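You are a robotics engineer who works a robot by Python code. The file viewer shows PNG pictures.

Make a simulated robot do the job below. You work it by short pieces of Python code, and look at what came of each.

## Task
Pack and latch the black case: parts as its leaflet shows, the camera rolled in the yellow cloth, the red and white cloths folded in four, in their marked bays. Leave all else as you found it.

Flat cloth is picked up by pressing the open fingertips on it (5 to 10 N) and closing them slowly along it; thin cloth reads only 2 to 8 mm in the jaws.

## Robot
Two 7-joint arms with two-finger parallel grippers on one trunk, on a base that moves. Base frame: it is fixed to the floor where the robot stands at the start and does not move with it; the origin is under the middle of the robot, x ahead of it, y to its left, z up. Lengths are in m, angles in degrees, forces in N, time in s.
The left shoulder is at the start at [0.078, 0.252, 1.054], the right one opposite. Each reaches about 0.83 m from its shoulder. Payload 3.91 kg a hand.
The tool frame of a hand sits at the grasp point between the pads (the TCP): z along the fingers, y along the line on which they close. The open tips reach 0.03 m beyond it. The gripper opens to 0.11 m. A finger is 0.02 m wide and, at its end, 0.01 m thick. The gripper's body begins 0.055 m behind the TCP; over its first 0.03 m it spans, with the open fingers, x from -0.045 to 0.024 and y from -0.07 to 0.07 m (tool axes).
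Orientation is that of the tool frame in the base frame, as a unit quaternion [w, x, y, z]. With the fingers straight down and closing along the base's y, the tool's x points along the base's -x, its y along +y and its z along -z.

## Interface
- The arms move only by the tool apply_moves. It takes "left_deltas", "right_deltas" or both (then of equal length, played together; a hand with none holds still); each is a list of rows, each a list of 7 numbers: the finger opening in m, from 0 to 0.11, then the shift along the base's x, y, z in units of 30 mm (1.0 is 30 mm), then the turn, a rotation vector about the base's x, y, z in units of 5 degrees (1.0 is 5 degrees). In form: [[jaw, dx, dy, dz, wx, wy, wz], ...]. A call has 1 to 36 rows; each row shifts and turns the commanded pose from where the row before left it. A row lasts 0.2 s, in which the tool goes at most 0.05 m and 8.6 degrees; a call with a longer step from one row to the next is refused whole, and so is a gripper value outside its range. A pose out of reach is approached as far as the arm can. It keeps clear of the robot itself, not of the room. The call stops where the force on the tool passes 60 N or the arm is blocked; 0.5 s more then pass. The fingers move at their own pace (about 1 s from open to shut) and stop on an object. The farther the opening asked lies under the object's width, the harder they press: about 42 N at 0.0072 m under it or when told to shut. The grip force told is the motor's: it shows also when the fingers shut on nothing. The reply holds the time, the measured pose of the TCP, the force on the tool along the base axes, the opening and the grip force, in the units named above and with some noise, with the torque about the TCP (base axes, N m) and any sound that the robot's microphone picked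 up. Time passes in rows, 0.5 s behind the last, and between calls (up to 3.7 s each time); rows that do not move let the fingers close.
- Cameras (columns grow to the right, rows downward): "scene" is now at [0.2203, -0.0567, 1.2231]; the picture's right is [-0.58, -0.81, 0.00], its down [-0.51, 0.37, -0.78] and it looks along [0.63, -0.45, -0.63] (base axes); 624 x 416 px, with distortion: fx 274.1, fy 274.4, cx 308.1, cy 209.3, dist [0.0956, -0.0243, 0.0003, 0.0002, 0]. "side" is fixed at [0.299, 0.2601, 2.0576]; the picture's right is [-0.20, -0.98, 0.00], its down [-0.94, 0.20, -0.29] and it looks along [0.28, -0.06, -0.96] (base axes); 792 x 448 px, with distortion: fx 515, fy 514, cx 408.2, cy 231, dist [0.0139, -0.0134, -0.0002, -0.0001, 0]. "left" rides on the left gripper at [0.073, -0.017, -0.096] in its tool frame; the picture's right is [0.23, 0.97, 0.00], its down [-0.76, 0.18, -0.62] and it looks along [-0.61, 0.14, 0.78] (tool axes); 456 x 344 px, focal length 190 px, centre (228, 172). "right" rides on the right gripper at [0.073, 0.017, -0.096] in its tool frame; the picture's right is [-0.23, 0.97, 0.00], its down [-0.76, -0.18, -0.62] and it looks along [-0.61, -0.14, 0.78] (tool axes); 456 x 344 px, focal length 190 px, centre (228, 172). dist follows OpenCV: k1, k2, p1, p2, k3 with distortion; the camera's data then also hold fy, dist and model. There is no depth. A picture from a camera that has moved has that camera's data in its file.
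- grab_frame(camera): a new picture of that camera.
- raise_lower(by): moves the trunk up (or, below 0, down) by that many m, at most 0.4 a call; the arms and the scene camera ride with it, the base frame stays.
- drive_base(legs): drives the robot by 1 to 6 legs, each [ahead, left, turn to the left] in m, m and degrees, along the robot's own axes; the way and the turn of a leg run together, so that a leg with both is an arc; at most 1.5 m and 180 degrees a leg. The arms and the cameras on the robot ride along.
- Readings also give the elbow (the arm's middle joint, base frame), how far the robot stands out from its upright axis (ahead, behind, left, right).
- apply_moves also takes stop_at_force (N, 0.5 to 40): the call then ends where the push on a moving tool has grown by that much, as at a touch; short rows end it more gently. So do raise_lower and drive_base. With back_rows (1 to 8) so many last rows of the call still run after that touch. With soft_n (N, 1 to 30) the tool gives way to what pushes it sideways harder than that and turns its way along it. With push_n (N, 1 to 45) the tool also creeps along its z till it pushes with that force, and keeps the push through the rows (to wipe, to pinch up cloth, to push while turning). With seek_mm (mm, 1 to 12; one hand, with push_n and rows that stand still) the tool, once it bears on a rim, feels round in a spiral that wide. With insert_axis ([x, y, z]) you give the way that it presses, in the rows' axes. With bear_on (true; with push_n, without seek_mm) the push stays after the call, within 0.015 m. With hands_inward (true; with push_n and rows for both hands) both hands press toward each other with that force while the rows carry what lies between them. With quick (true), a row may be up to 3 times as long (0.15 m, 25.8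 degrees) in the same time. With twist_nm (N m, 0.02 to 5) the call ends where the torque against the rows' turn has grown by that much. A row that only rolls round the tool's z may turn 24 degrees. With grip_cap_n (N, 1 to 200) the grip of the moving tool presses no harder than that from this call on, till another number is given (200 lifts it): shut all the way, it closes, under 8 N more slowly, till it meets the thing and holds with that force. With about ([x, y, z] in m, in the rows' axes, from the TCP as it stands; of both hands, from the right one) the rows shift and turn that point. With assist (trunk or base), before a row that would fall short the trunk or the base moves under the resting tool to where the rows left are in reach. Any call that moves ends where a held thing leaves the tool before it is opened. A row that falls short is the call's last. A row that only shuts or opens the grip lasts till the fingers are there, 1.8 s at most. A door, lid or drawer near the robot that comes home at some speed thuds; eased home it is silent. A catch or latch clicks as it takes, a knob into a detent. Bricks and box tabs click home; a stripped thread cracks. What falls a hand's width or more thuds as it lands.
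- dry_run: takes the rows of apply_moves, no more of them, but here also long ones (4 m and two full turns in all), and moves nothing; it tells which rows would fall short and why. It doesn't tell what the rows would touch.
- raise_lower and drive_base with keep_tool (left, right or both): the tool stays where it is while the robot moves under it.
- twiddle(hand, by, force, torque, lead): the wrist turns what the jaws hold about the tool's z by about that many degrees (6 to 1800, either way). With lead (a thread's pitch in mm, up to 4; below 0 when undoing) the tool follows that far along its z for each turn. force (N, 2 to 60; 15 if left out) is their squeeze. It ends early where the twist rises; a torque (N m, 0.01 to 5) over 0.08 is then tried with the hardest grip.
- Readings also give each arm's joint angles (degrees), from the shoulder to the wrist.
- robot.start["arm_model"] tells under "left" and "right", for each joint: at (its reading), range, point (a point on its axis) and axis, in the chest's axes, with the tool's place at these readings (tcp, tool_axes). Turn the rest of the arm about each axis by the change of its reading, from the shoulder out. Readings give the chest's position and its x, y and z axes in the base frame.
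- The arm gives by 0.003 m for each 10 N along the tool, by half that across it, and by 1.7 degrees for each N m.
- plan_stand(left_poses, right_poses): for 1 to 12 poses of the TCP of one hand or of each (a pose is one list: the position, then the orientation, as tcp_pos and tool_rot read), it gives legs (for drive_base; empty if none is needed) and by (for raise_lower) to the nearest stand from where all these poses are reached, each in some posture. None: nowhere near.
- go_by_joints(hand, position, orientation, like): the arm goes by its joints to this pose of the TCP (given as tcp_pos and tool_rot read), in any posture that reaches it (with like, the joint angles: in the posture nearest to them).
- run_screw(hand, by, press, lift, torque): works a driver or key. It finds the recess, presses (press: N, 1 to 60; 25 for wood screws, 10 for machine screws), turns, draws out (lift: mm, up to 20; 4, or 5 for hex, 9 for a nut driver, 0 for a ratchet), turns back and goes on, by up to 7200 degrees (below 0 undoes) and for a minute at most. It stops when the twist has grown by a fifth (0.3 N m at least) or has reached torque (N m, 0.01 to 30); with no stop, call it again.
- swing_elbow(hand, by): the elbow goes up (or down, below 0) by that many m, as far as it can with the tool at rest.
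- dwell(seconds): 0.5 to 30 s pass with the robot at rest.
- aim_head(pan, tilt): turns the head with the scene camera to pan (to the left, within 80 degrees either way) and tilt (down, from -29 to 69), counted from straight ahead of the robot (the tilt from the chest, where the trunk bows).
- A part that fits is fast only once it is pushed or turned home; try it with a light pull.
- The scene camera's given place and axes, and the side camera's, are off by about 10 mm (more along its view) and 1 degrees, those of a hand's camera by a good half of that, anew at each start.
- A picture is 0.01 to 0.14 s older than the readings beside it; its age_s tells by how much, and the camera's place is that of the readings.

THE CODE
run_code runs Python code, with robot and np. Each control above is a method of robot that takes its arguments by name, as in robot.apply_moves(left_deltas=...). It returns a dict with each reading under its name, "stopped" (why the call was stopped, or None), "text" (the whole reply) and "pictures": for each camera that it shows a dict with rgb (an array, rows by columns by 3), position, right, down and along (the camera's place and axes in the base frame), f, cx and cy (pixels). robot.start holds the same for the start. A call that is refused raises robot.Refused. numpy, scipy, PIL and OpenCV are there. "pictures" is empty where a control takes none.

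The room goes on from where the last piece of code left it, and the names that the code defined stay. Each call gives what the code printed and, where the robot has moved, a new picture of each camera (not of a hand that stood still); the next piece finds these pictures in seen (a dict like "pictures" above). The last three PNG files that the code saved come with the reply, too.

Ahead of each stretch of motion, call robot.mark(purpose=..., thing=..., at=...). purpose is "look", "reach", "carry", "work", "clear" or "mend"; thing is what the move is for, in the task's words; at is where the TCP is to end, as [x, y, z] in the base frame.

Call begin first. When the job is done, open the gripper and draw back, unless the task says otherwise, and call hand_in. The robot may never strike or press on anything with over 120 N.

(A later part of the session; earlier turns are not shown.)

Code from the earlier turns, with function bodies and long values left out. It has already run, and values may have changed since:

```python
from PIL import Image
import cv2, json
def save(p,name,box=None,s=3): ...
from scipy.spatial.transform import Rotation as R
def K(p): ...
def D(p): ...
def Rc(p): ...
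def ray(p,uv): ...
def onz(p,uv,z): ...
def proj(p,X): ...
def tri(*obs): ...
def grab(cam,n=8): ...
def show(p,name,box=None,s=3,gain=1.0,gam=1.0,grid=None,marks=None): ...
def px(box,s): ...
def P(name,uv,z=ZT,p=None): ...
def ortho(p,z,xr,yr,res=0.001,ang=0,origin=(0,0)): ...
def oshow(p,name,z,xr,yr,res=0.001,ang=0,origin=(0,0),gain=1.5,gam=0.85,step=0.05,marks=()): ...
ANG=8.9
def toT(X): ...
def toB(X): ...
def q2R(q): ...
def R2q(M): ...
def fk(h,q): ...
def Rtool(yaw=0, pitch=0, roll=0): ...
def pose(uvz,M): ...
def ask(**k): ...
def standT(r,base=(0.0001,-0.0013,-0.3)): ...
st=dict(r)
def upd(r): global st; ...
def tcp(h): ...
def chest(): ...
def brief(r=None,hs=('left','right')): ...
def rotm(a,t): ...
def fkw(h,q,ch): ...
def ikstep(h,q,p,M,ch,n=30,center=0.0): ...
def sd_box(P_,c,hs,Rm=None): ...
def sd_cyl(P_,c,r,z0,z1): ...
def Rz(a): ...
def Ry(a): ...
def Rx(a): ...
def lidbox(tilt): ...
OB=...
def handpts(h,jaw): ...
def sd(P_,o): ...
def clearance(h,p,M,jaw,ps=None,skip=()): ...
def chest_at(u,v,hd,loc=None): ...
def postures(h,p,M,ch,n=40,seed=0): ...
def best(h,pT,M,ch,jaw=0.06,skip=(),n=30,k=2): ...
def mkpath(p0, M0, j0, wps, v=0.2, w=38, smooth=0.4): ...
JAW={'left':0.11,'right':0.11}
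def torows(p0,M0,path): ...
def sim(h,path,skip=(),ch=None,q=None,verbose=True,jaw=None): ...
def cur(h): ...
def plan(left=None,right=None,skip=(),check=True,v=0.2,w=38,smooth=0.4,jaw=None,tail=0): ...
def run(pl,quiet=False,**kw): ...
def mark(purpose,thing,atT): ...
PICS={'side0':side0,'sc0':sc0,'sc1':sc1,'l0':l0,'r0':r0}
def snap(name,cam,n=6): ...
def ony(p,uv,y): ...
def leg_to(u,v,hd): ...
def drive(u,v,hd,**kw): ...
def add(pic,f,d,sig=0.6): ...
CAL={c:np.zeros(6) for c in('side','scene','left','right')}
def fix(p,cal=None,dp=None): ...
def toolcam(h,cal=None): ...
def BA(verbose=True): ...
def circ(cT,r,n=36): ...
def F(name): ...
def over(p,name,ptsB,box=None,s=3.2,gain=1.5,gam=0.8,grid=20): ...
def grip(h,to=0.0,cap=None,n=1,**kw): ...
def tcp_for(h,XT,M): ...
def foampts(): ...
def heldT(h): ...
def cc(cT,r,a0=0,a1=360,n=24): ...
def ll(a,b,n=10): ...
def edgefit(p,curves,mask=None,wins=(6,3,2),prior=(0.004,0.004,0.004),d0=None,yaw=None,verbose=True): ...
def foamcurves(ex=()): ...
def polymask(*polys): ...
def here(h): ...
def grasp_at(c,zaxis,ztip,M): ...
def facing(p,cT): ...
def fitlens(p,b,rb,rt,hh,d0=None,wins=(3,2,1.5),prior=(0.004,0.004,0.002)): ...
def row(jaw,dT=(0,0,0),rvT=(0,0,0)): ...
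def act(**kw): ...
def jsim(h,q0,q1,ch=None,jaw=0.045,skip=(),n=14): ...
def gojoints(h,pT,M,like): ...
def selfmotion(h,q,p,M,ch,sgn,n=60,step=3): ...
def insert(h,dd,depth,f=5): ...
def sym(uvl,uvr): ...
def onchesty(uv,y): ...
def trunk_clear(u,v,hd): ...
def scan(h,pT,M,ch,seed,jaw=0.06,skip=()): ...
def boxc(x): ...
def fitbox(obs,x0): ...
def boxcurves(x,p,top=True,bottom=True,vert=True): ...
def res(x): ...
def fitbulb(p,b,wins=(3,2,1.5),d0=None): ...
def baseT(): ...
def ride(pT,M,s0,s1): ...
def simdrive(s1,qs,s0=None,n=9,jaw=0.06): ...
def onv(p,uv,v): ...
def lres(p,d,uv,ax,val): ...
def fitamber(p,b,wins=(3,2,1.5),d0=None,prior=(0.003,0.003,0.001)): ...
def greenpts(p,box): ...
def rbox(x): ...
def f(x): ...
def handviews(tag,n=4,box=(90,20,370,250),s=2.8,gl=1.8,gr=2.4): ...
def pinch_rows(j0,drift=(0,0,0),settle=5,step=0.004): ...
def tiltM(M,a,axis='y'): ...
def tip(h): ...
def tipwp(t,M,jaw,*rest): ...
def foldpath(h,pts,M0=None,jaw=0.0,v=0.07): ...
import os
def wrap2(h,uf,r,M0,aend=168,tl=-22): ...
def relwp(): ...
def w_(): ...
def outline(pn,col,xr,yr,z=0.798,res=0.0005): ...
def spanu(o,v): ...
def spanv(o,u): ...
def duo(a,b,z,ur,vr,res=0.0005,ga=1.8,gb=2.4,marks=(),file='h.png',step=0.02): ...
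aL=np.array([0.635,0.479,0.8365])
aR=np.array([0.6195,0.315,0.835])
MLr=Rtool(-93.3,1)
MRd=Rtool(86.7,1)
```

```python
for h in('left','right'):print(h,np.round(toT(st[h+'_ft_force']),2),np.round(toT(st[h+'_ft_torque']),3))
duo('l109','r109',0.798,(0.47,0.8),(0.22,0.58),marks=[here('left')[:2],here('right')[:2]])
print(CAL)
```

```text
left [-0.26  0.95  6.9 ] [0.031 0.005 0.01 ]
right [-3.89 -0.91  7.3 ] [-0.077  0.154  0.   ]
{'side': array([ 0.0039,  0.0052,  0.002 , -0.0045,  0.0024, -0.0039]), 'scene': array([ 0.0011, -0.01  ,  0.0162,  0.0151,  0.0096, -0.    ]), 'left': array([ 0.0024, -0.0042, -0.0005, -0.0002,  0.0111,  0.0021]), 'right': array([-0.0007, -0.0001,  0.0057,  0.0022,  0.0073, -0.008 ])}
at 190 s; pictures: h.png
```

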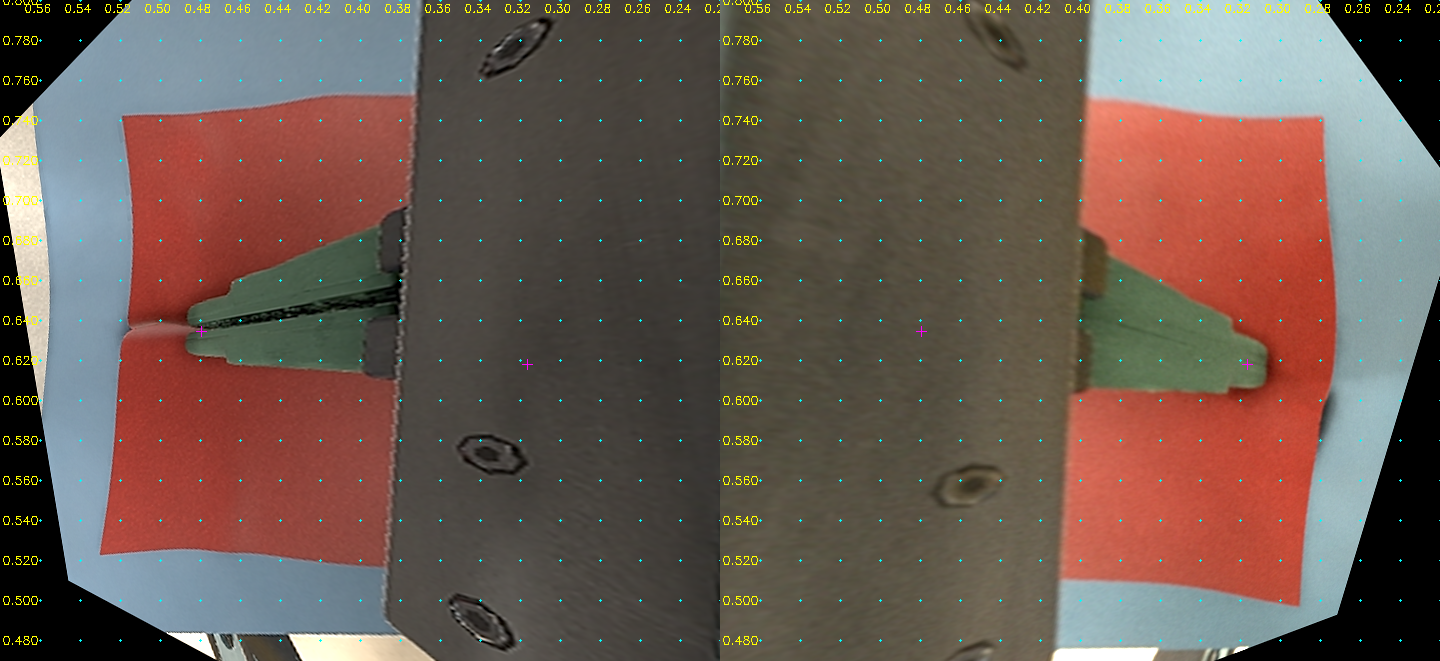

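```python
mark('mend','red cloth',[0.6205,0.315,0.83])
MRp=tiltM(Rtool(86.7,0.4),0.9)
print(np.round(toT(MRp[:,2]),4))
JAW['right']=0.0
run(plan(right=[(np.array([0.6195,0.315,0.8365]),MRp,0.0,0.03),(np.array([0.6205,0.315,0.8355]),MRp,0.032,0.03,0.4)],check=False,smooth=0.2),quiet=True)
act(right_deltas=[row(0.032)]*5,push_n=8)
def load(h):
    f=toT(st[h+'_ft_force']);t=toT(st[h+'_ft_torque'])
    print(h,'F',np.round(f,2),'contact at du %.4f dv %.4f'%((-0.03*f[0]-t[1])/f[2],(t[0]-0.03*f[1])/f[2]))
load('right');load('left')
```

```text
[-0.0153  0.007  -0.9999]
t 197.6 stopped: None
  right T [0.6213 0.3139 0.8298] z [-0.0119  0.0084 -0.9999] y [-0.9981  0.0605  0.0124] F [-2.1925 -1.0737  7.5   ] open 0.0318 grip 0.0 
     q [87.7, 30.2, -86.9, 121.8, 64.9, -92.6, 3.7] elbowT [0.599  0.0045 1.016 ]
  baseT [0.2681 0.3958] 0.1 chestT [0.3103 0.3982 1.1621] head [0.0, 64.0]
  >> right joints allow a turn about the tool's z of: [180.0, -180.0]
right F [-2.19 -1.07  7.5 ] contact at du 0.0002 dv 0.0016
left F [-0.32  1.16  7.6 ] contact at du 0.0017 dv -0.0020
at 198 s; pictures: scene, right, side
```

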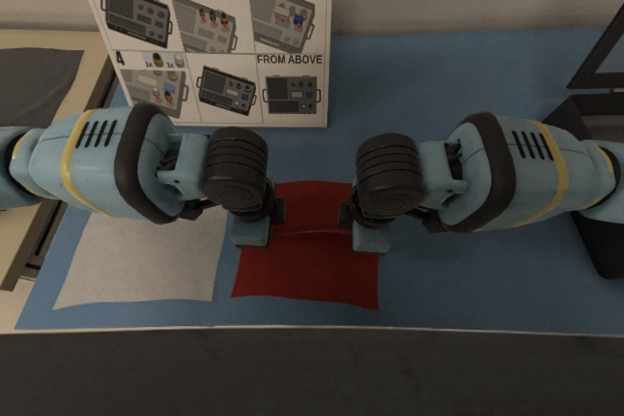

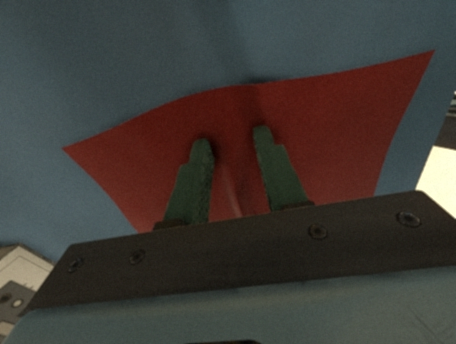

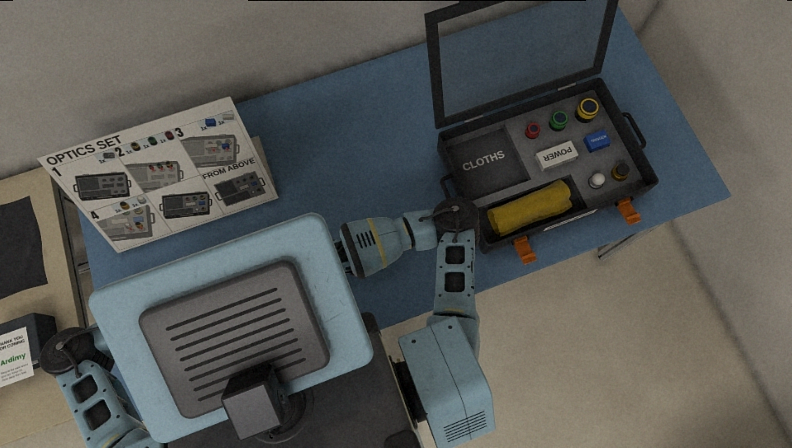

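```python
mark('work','red cloth',[0.6205,0.315,0.83])
act(right_deltas=pinch_rows(0.032,settle=1),push_n=8,grip_cap_n=25)
load('right')
handviews('110',box=(40,0,416,250),s=2.2)
```

```text
t 201.0 stopped: None
  right T [0.622  0.3142 0.8297] z [-0.0091  0.0081 -0.9999] y [-0.9983  0.0577  0.0095] F [0.0155 0.0988 6.6   ] open 0.0019 grip 23.8 
     q [87.7, 30.1, -86.9, 121.8, 64.7, -92.7, 3.6] elbowT [0.5991 0.0056 1.016 ]
  baseT [0.2681 0.3959] 0.1 chestT [0.3106 0.3983 1.1621] head [0.0, 64.0]
  >> right joints allow a turn about the tool's z of: [180.0, -180.0]
right F [0.02 0.1  6.6 ] contact at du -0.0102 dv 0.0134
at 201 s; pictures: scene, right, side, h.png
```

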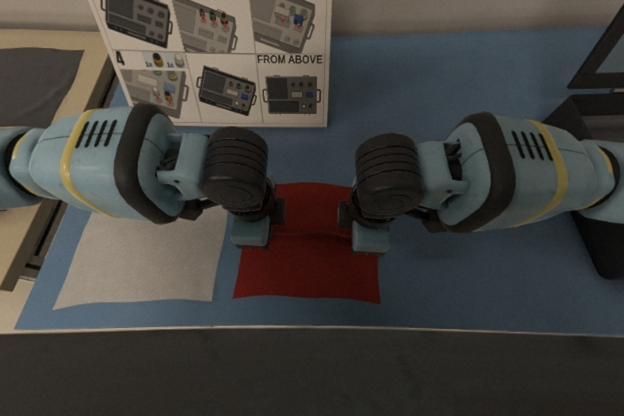

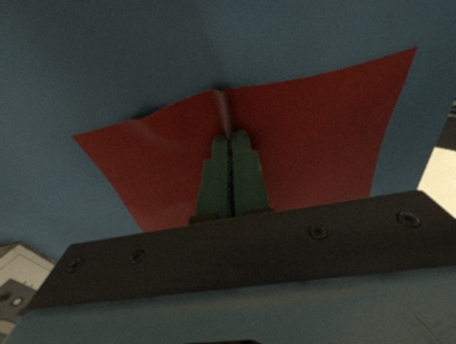

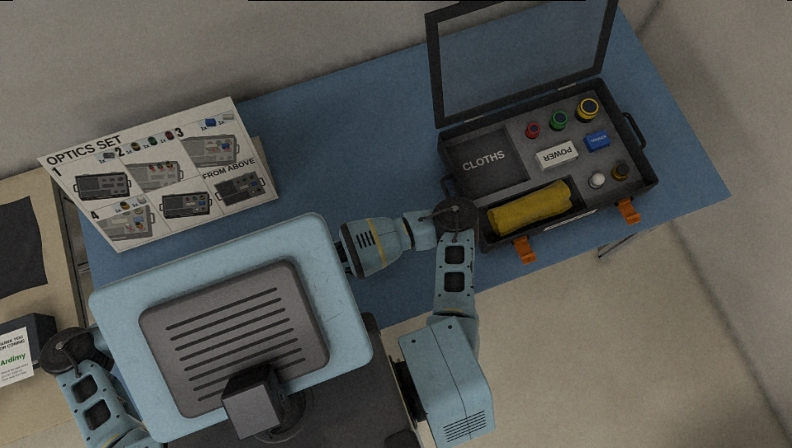

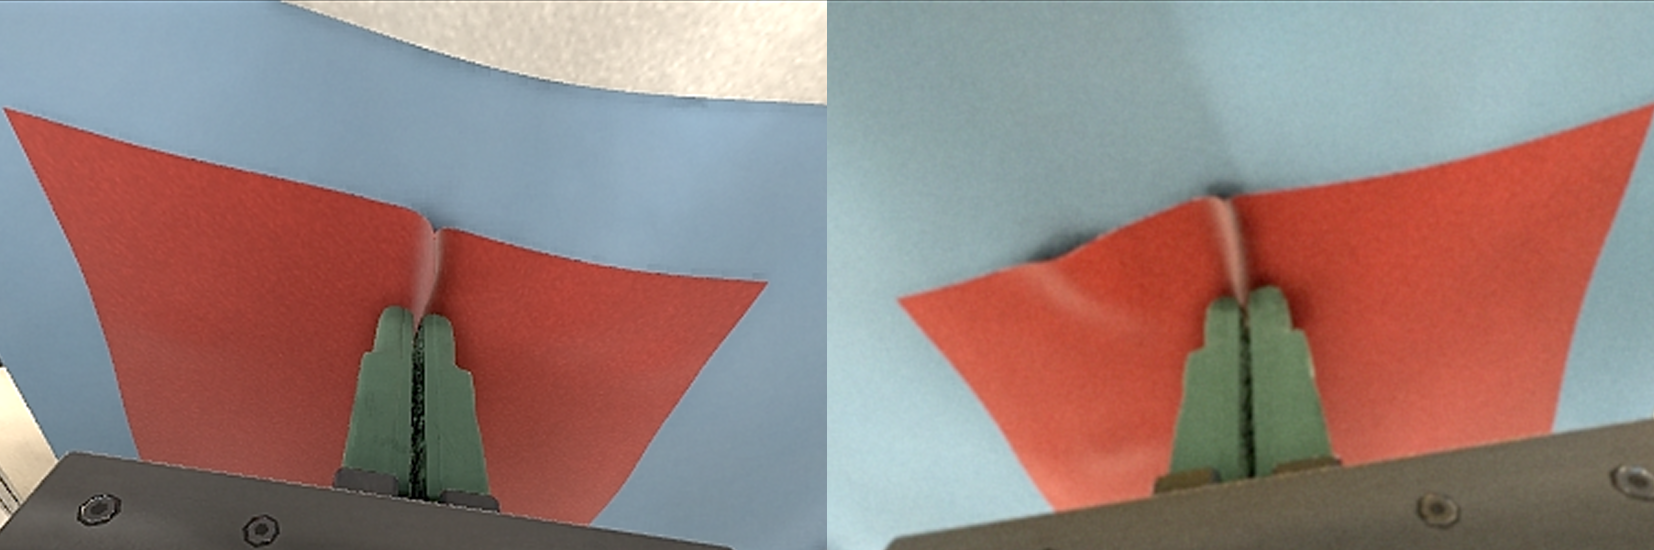

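```python
duo('l110','r110',0.798,(0.47,0.8),(0.22,0.58),marks=[here('left')[:2],here('right')[:2]],file='b.png')
JAW['left']=JAW['right']=0.0
l0,r0=here('left'),here('right')
up=np.array([-0.018,0,0.119])
mark('work','red cloth',l0+up)
pl=plan(left=[(l0+[0,0,0.03],MLr,0.0,0.06),(l0+up,MLr,0.0,0.09)],right=[(r0+[0,0,0.03],MRp,0.0,0.06),(r0+up,MRp,0.0,0.09)],skip=('table',))
run(pl)
p=snap('s111','scene',6)
show(p,'a.png',(180,130,440,330),4,gain=1.8,gam=0.85)
handviews('111',box=(40,0,416,250),s=2.2)
```

```text
left rows 10 ikerr 0.0000 margin 16 q [107.  30. -85. 128.  85. -94.   5.] elbow [0.63 0.79 1.12] 
   clear [(0.076, 'tab2', 'upper', 0), (0.176, 'leaf', 'hand', 0), (0.465, 'hL', 'hand', 0), (0.499, 'wL', 'hand', 0)]
right rows 10 ikerr 0.0000 margin 14 q [104.  30. -82. 130.  85. -97.  13.] elbow [0.63 0.01 1.1 ] 
   clear [(0.094, 'wL', 'upper', 0), (0.098, 'wF', 'upper', 0), (0.115, 'hL', 'upper', 0), (0.14, 'foam', 'upper', 0), (0.203, 'cam', 'upper', 7)]
dry: every row is in reach
t 203.3 stopped: None
  left T [0.6177 0.4797 0.9469] z [-0.0031 -0.0153 -0.9999] y [ 0.9983 -0.0591 -0.0022] F [-0.3119 -0.0524 -0.2   ] open 0.0019 grip 25.7 
     q [102.2, 29.4, -80.5, 128.2, 83.0, -98.4, 3.9] elbowT [0.6273 0.7877 1.0908]
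  right T [0.6039 0.3136 0.9452] z [-0.0134  0.0072 -0.9999] y [-0.9978  0.0646  0.0139] F [ 0.0309  0.1976 -0.2   ] open 0.0019 grip 23.4 
     q [100.8, 29.4, -79.8, 130.4, 83.2, -99.9, 13.0] elbowT [0.6258 0.0083 1.084 ]
  baseT [0.2681 0.3958] 0.1 chestT [0.3108 0.3982 1.1624] head [0.0, 64.0]
  >> left joints allow a turn about the tool's z of: [170.0, -170.0]
  >> right joints allow a turn about the tool's z of: [160.0, -180.0]
at 205 s; pictures: scene, right, left, side, b.png, a.png, h.png
```

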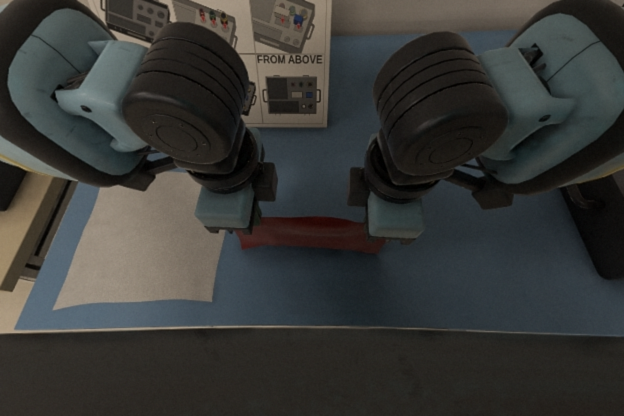

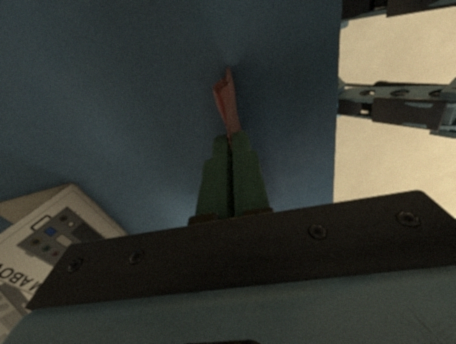

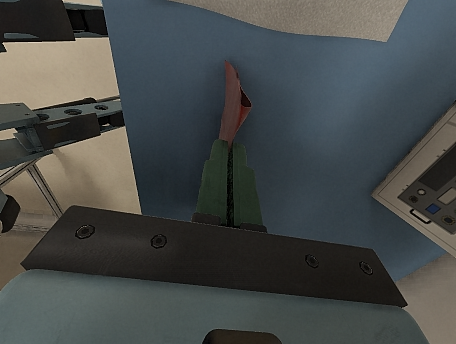

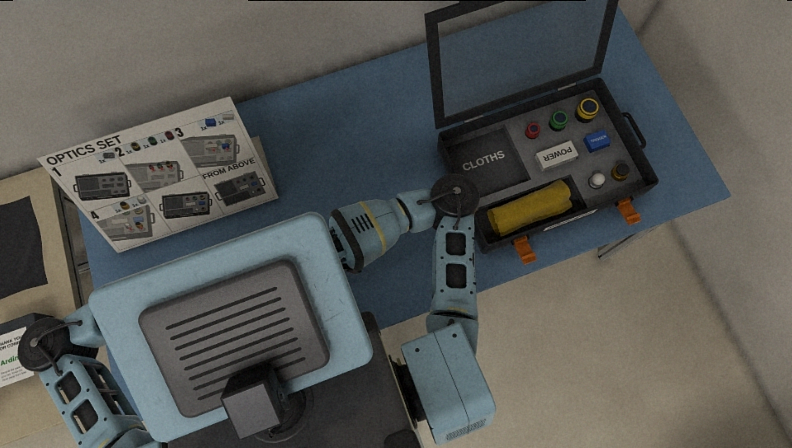

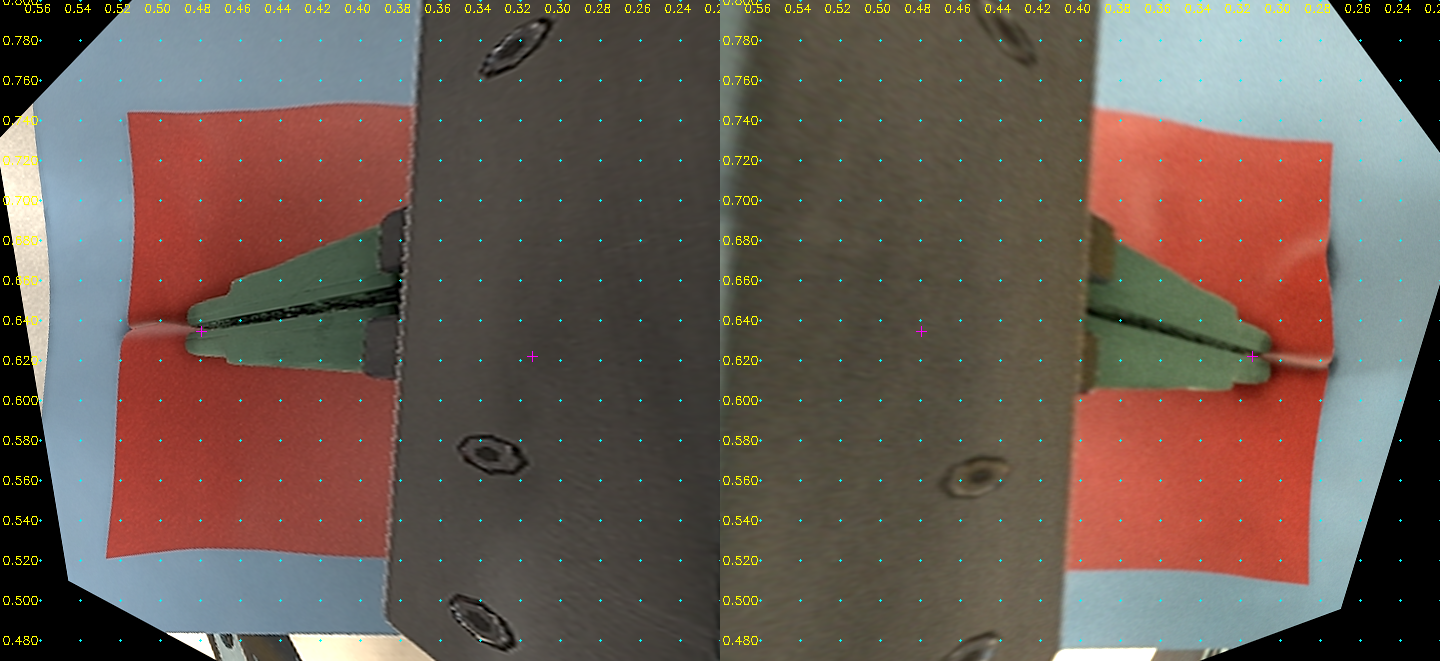

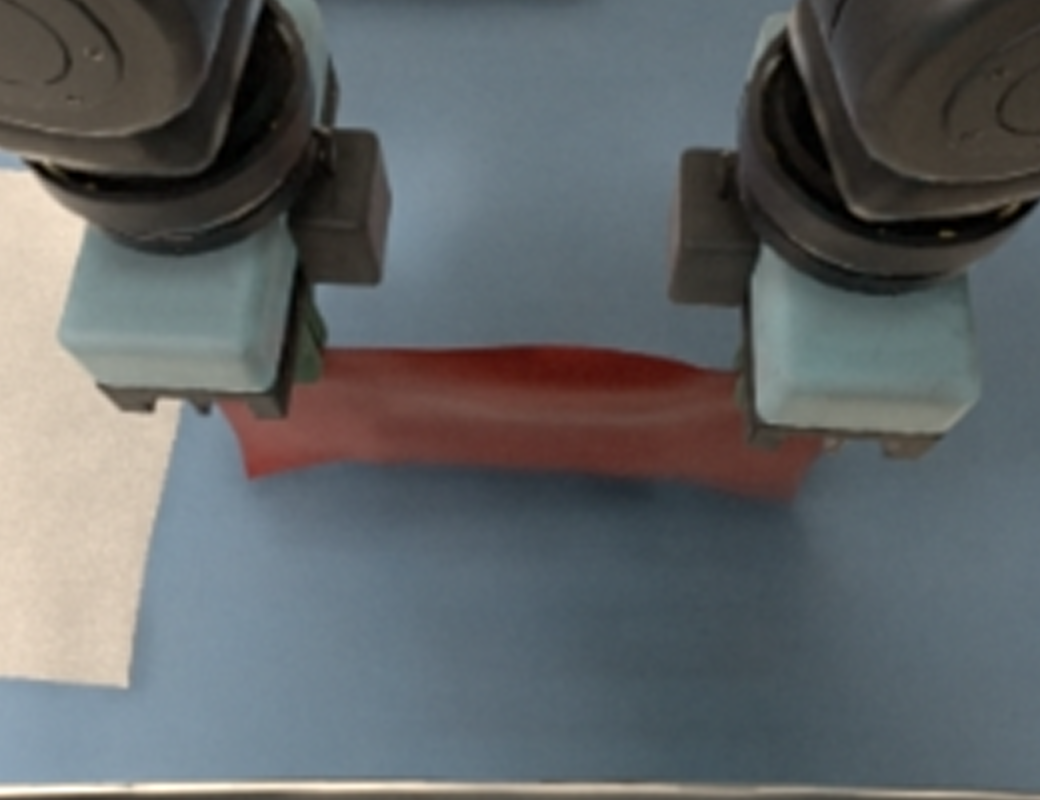

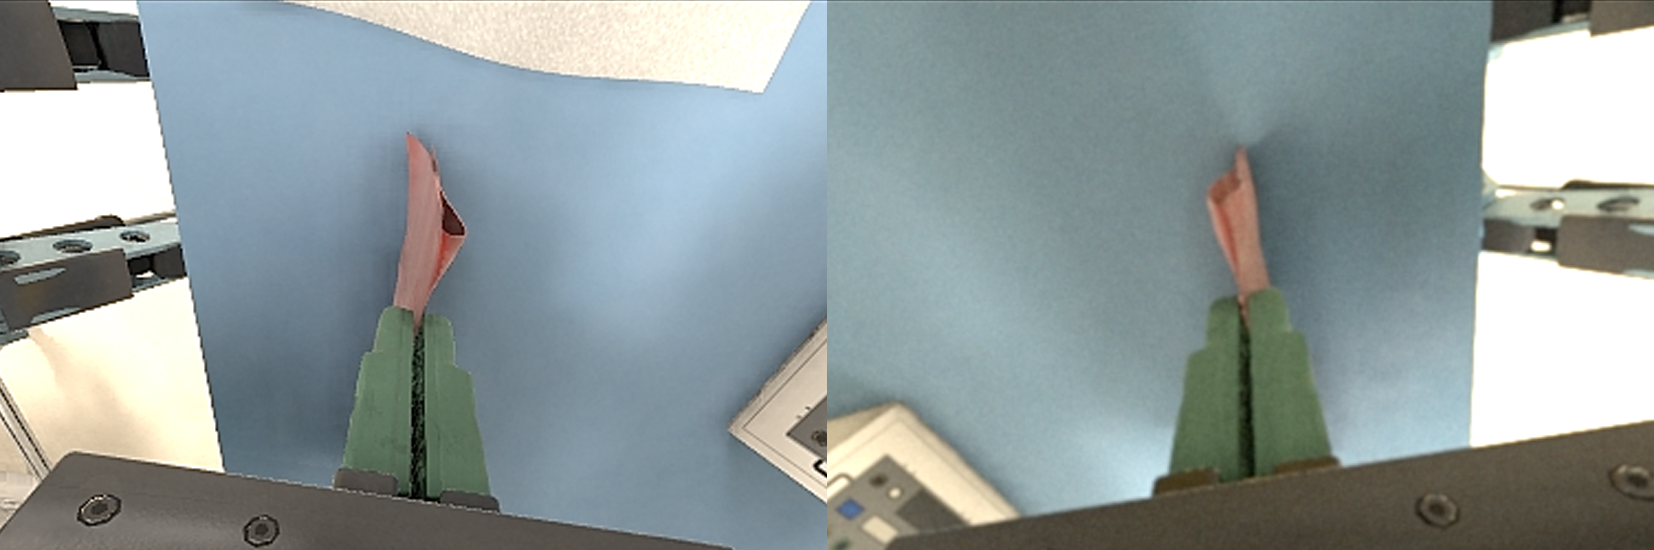

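```python
def laypts(dz,L=0.135,tl=28):
    return [(0.013,0,-0.008,1),(0.045,0,-0.026,tl*0.25),(0.09,0,-0.062,tl*0.6),(L,0,-dz,tl)]
dzl=tip('left')[2]-0.8145
wl=foldpath('left',laypts(dzl),MLr,0.0,0.075);wr=foldpath('right',laypts(dzl),MRp,0.0,0.075)
pl=plan(left=wl,right=wr)
mark('work','red cloth',wl[-1][0])
run(pl)
p=snap('s112','scene',6)
show(p,'a.png',(180,130,440,330),4,gain=1.8,gam=0.85)
handviews('112',box=(40,0,416,250),s=2.2)
```

```text
left rows 15 ikerr 0.0000 margin 17 q [ 99.  14. -90.  65. 100. -97. -42.] elbow [0.65 0.7  1.07] 
   clear [(-0.029, 'leaf', 'fore', 14), (0.014, 'table', 'finger', 14), (0.05, 'leaf', 'hand', 9), (0.114, 'tab2', 'upper', 0), (0.306, 'wallB', 'fore', 14)]
right rows 15 ikerr 0.0000 margin 14 q [ 99.  16. -90.  69. 100. -98. -33.] elbow [0.64 0.08 1.06] 
   clear [(0.012, 'leaf', 'fore', 14), (0.012, 'table', 'finger', 14), (0.039, 'leaf', 'hand', 11), (0.157, 'wL', 'upper', 0), (0.166, 'hL', 'upper', 9)]
dry: every row is in reach
t 208.0 stopped: None
  left T [0.7658 0.4797 0.8399] z [-0.4685 -0.0237 -0.8832] y [ 0.8827 -0.0548 -0.4667] F [-0.3952  0.0619  0.3   ] open 0.0019 grip 26.2 
     q [95.7, 14.3, -82.6, 65.7, 94.6, -100.9, -40.6] elbowT [0.6415 0.7032 1.0469]
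  right T [0.7523 0.3139 0.8392] z [-0.4822  0.0112 -0.876 ] y [-0.8745  0.0531  0.4821] F [-0.4321  0.4725  0.1   ] open 0.0019 grip 23.2 
     q [94.0, 15.6, -81.1, 69.4, 93.5, -102.4, -32.3] elbowT [0.6378 0.0853 1.0389]
  baseT [0.2681 0.3958] 0.1 chestT [0.3109 0.3981 1.162 ] head [0.0, 64.0]
  >> left joints allow a turn about the tool's z of: [130.0, -210.0]
  >> right joints allow a turn about the tool's z of: [200.0, -140.0]
at 208 s; pictures: scene, right, left, side, a.png, h.png
```

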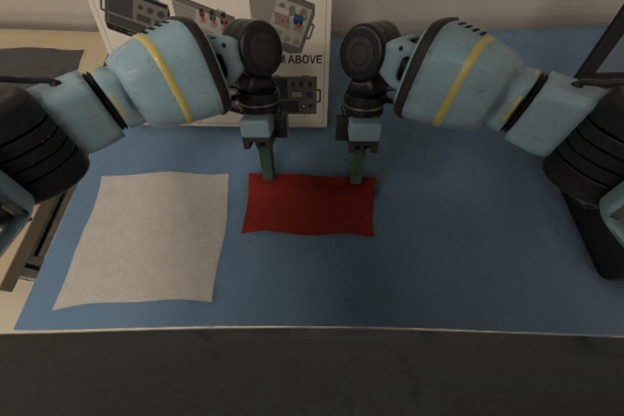

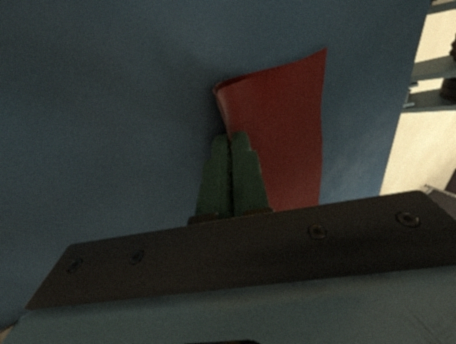

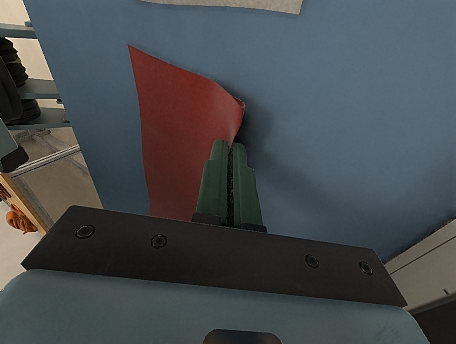

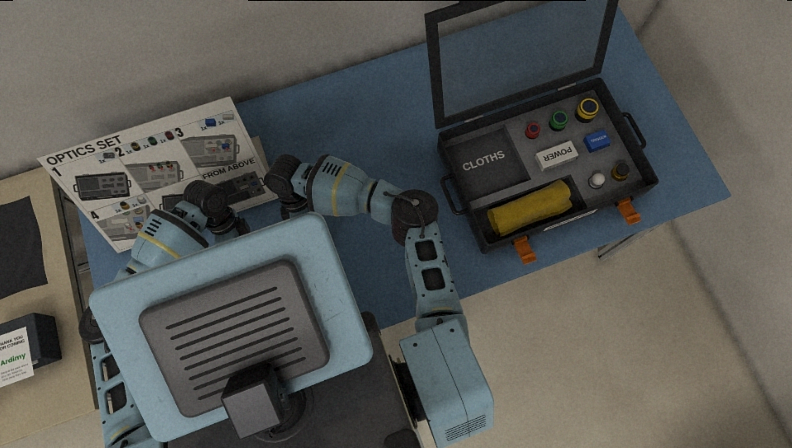

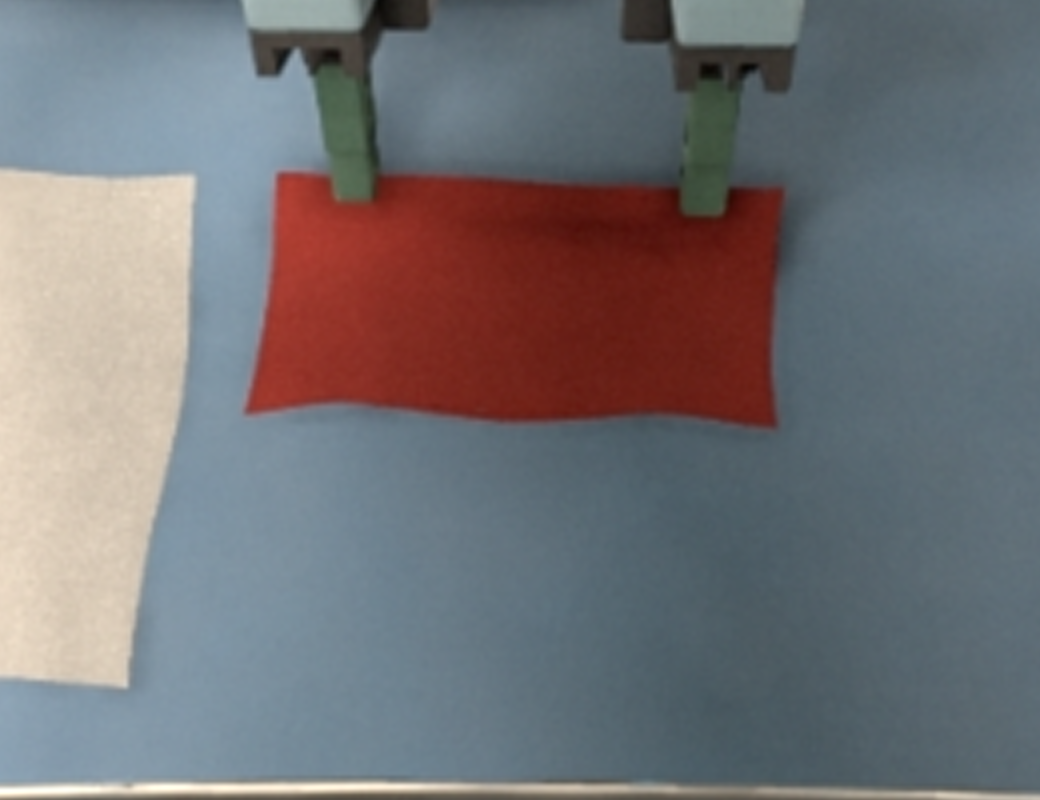

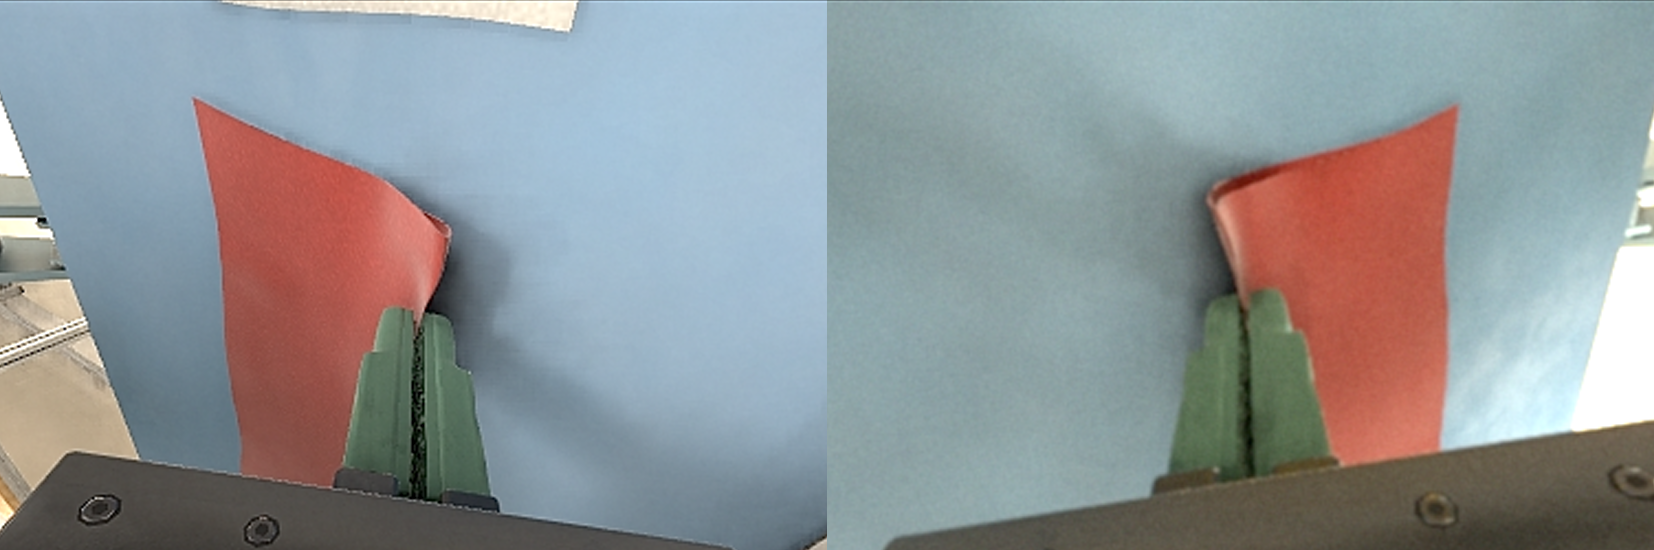

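```python
o=outline('s112','white',(0.49,0.8),(0.545,0.845))
print([(v,np.round(spanu(o,v),4).tolist(),round(float(np.mean(spanu(o,v))),4)) for v in(0.575,0.60,0.64,0.686,0.73,0.77,0.80)])
print('   ',[(u,np.round(spanv(o,u),4).tolist()) for u in(0.53,0.57,0.64,0.70,0.75)])
oshow(F('s112'),'a.png',0.798,(0.47,0.95),(0.24,0.9),0.0007,ANG,step=0.02)
sp=F('side0')
for nm,uv in dict(BL=(119,252),BR=(278,199),TR=(233,96),TL=(37,157)).items():
    print(nm,[np.round(toT(onz(sp,uv,z)),3).tolist() for z in (0.8,0.9,1.0,1.1)])
s_=F('s112');print('BR head',[np.round(toT(onz(s_,(327,127),z)),3).tolist() for z in (0.8,0.82)])
for uv in[(330,60),(332,0)]:print([np.round(onv(s_,uv,v),3).tolist() for v in(0.35,0.36)])
```

```text
[(0.575, [0.5205, 0.7705], 0.6455), (0.6, [0.5225, 0.769], 0.6458), (0.64, [0.524, 0.771], 0.6475), (0.686, [0.521, 0.7755], 0.6482), (0.73, [0.5215, 0.771], 0.6462), (0.77, [0.519, 0.765], 0.642), (0.8, [0.5135, 0.7635], 0.6385)]
    [(0.53, [0.563, 0.8095]), (0.57, [0.5635, 0.809]), (0.64, [0.5585, 0.811]), (0.7, [0.5615, 0.809]), (0.75, [0.5665, 0.814])]
BL [[0.893, 0.776, 0.8], [0.849, 0.73, 0.9], [0.804, 0.685, 1.0], [0.759, 0.64, 1.1]]
BR [[0.888, 0.362, 0.8], [0.843, 0.35, 0.9], [0.799, 0.338, 1.0], [0.754, 0.325, 1.1]]
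TR [[1.223, 0.391, 0.8], [1.152, 0.376, 0.9], [1.081, 0.362, 1.0], [1.01, 0.347, 1.1]]
TL [[1.23, 0.926, 0.8], [1.158, 0.869, 0.9], [1.087, 0.811, 1.0], [1.015, 0.754, 1.1]]
BR head [[0.891, 0.361, 0.8], [0.873, 0.362, 0.82]]
[[1.09, 0.35, 0.81], [0.956, 0.36, 0.911]]
[[1.16, 0.35, 0.9], [1.011, 0.36, 0.982]]
at 208 s; pictures: a.png
```

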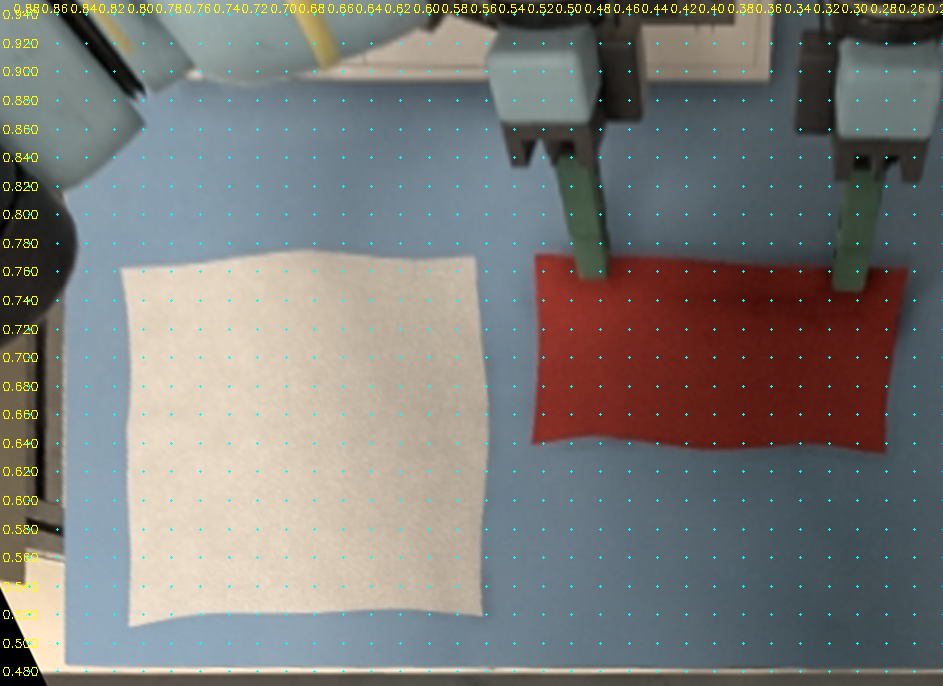

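```python
OB['leaf']=('b',np.array([0.978,0.57,0.917]),[0.008,0.212,0.148],R.from_euler('y',36,degrees=True).as_matrix())
OB['tab2']=('b',[0.85,1.4,0.84],[0.32,0.5,0.08],None)
print(sd(np.array([[1.06,0.5,1.035],[0.89,0.5,0.8],[0.89,0.5,1.0]]),OB['leaf']))
MLw=Rtool(-88.2,1);MRw=tiltM(Rtool(91.8,0.5),0.8)
def relpath(endL,endR,ML_,MR_,jaw=0.032):
    out=[]
    for h,e,M in(('left',endL,ML_),('right',endR,MR_)):
        t=tip(h);M0=cur(h)[1]
        out.append([tipwp(t+[0.016,0,0.014],M0,0.022,0.06),(here(h)+[0.0,0,0.05],tiltM(M0,-10),0.03,0.12),(np.array(e),M,jaw,0.16)])
    return out
JAW['left']=JAW['right']=0.016
wl,wr=relpath([0.639,0.479,0.885],[0.638,0.316,0.885],MLw,MRw)
pl=plan(left=wl,right=wr)
ql=sim('left',pl[1]['left'],verbose=False);qr=sim('right',pl[1]['right'],verbose=False)
simdrive((0.268,0.686,0.0),{'left':ql,'right':qr},jaw=0.032)
```

```text
[-0.0043 -0.0016  0.112 ]
left rows 10 ikerr 0.0000 margin 14 q [102.  30. -91. 123.  76. -89.   4.] elbow [0.62 0.79 1.08] 
   clear [(0.012, 'table', 'finger', 0), (0.053, 'leaf', 'hand', 1), (0.136, 'tab2', 'upper', 8), (0.298, 'wallB', 'fore', 1), (0.432, 'wallB', 'hand', 6)]
right rows 10 ikerr 0.0000 margin 13 q [101.  30. -90. 122.  77. -90.   0.] elbow [0.62 0.01 1.08] 
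   clear [(0.01, 'table', 'finger', 0), (0.062, 'leaf', 'hand', 1), (0.148, 'wL', 'upper', 8), (0.156, 'wF', 'upper', 8), (0.158, 'hL', 'upper', 0)]
dry: every row is in reach
drive {'trunk': (0.179, 'table', np.float64(0.0)), 'left': (0.06, 'table', 'finger', np.float64(0.0)), 'right': (0.06, 'table', 'finger', np.float64(0.0))}
at 208 s; pictures: scene, side
```

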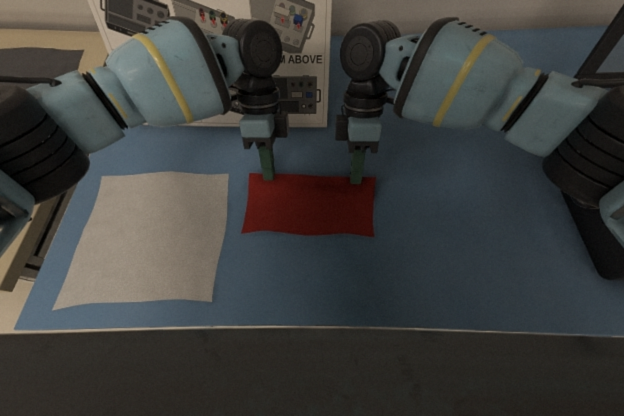

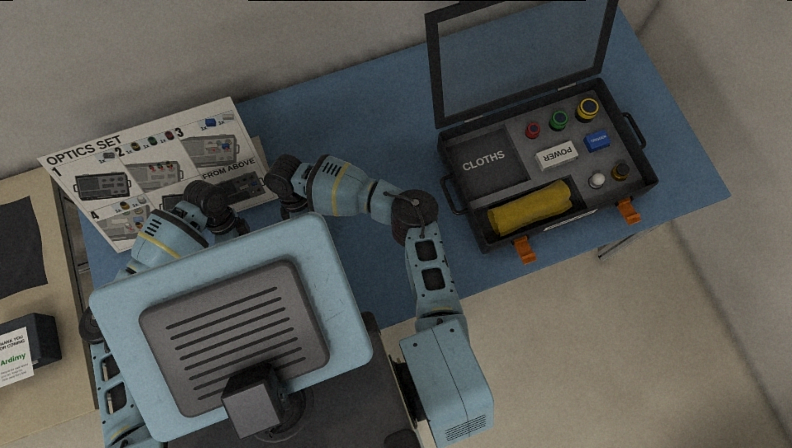

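```python
for uv in[(243,397),(240,385),(100,385),(105,400)]:print(uv,np.round(toT(onz(sp,uv,0.02)),3))
show(PICS['side0'],'a.png',(60,330,300,448),5,gain=1.4)
l=PICS['l111'];show(l,'b.png',(0,0,200,300),3,gain=1.4)
```

```text
(243, 397) [0.519 0.808 0.02 ]
(240, 385) [0.565 0.807 0.02 ]
(100, 385) [0.753 1.301 0.02 ]
(105, 400) [0.693 1.294 0.02 ]
at 208 s; pictures: a.png, b.png
```

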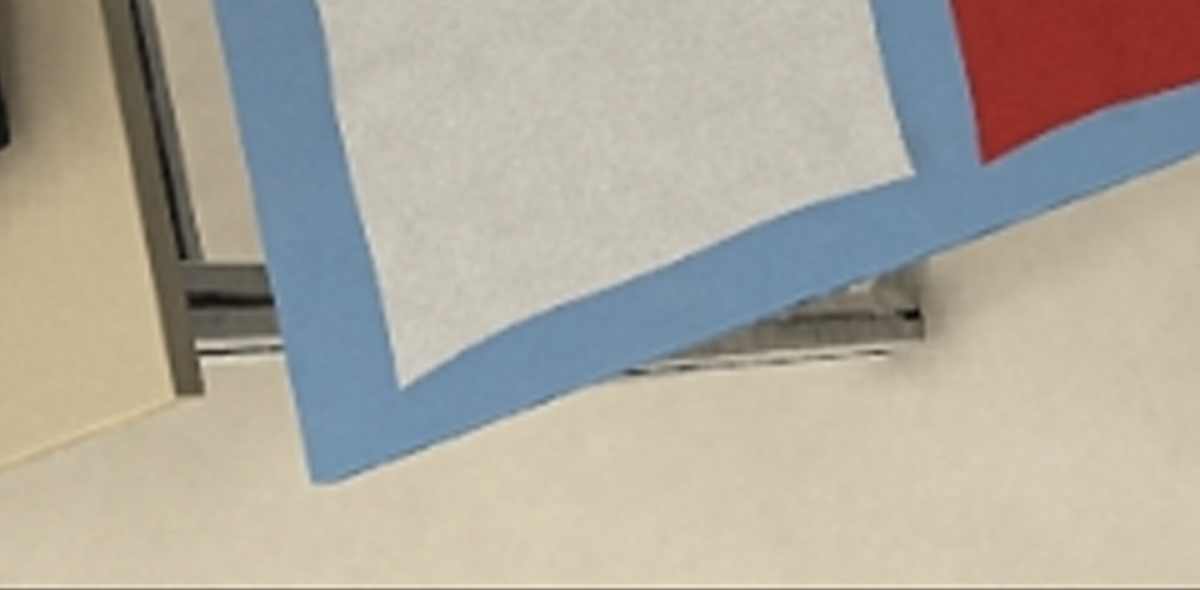

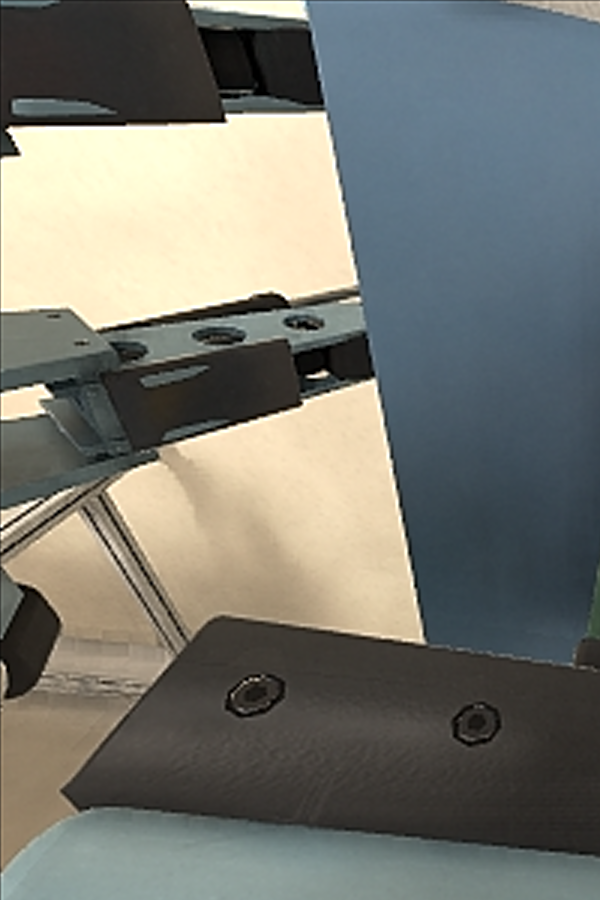

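```python
wl,wr=relpath([0.639,0.565,0.885],[0.638,0.402,0.885],MLw,MRw)
pl=plan(left=wl,right=wr)
assert 'every row' in robot.dry_run(**pl[0])['text']
mark('clear','red cloth',[0.639,0.565,0.885])
act(left_deltas=[row(0.016)],right_deltas=[row(0.016)])
wl,wr=relpath([0.639,0.565,0.885],[0.638,0.402,0.885],MLw,MRw)
run(plan(left=wl,right=wr,check=False),quiet=True)
mark('reach','white cloth',[0.639,0.769,0.885])
drive(0.268,0.60,0.1)
p=snap('s113','scene',6);l=snap('l113','left',4);r_=snap('r113','right',4)
duo('l113','r113',0.798,(0.47,0.8),(0.51,0.87),marks=[here('left')[:2],here('right')[:2]],ga=1.3,gb=1.8)
oshow(F('s113'),'a.png',0.798,(0.47,0.85),(0.22,0.9),0.0007,ANG,step=0.02)
```

```text
left rows 11 ikerr 0.0000 margin 14 q [101.  46. -90. 129.  76. -88.  -5.] elbow [0.57 0.87 1.09] 
   clear [(0.012, 'table', 'finger', 0), (0.053, 'leaf', 'hand', 1), (0.113, 'tab2', 'upper', 9), (0.298, 'wallB', 'fore', 1), (0.415, 'wallB', 'hand', 6)]
right rows 11 ikerr 0.0000 margin 12 q [102.  14. -91. 112.  78. -90.   5.] elbow [0.65 0.09 1.08] 
   clear [(0.01, 'table', 'finger', 0), (0.061, 'leaf', 'hand', 1), (0.158, 'hL', 'upper', 0), (0.163, 'wL', 'upper', 0), (0.193, 'wF', 'upper', 7)]
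dry: every row is in reach
t 208.6 stopped: None
  left T [0.7658 0.4798 0.8409] z [-0.4685 -0.0237 -0.8832] y [ 0.8827 -0.0548 -0.4667] F [-0.3642  0.2595  0.    ] open 0.0158 grip 0.1 
     q [95.7, 14.3, -82.6, 65.9, 94.6, -101.0, -40.5] elbowT [0.6417 0.7042 1.0471]
  right T [0.7523 0.314  0.8392] z [-0.4822  0.0105 -0.876 ] y [-0.8747  0.0504  0.4821] F [-0.25    0.3428  0.    ] open 0.0158 grip 0.0 
     q [94.0, 15.6, -81.1, 69.4, 93.5, -102.4, -32.3] elbowT [0.6378 0.0853 1.0389]
  baseT [0.2682 0.3958] 0.1 chestT [0.311  0.3982 1.162 ] head [0.0, 64.0]
  >> left joints allow a turn about the tool's z of: [130.0, -210.0]
  >> right joints allow a turn about the tool's z of: [200.0, -140.0]
leg [0.0003, 0.2042, 0.0]
t 213.8 stopped: None
  left T [0.6391 0.7697 0.8847] z [ 0.0033 -0.0158 -0.9999] y [0.9995 0.0316 0.0028] F [-0.2131 -0.0679 -0.1   ] open 0.0307 grip 0.1 
     q [95.1, 46.0, -83.9, 129.1, 74.1, -91.2, -6.1] elbowT [0.5678 1.073  1.0711]
  right T [0.6384 0.6061 0.8849] z [-0.0194  0.0069 -0.9998] y [-0.9994 -0.0289  0.0192] F [0.0155 0.0988 0.1   ] open 0.0309 grip 0.0 
     q [97.5, 14.4, -86.7, 111.3, 74.7, -94.6, 4.2] elbowT [0.6439 0.2971 1.0561]
  baseT [0.2706 0.6005] 0.2 chestT [0.3109 0.6029 1.1627] head [0.0, 64.0]
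at 214 s; pictures: scene, right, left, side, h.png, a.png
```

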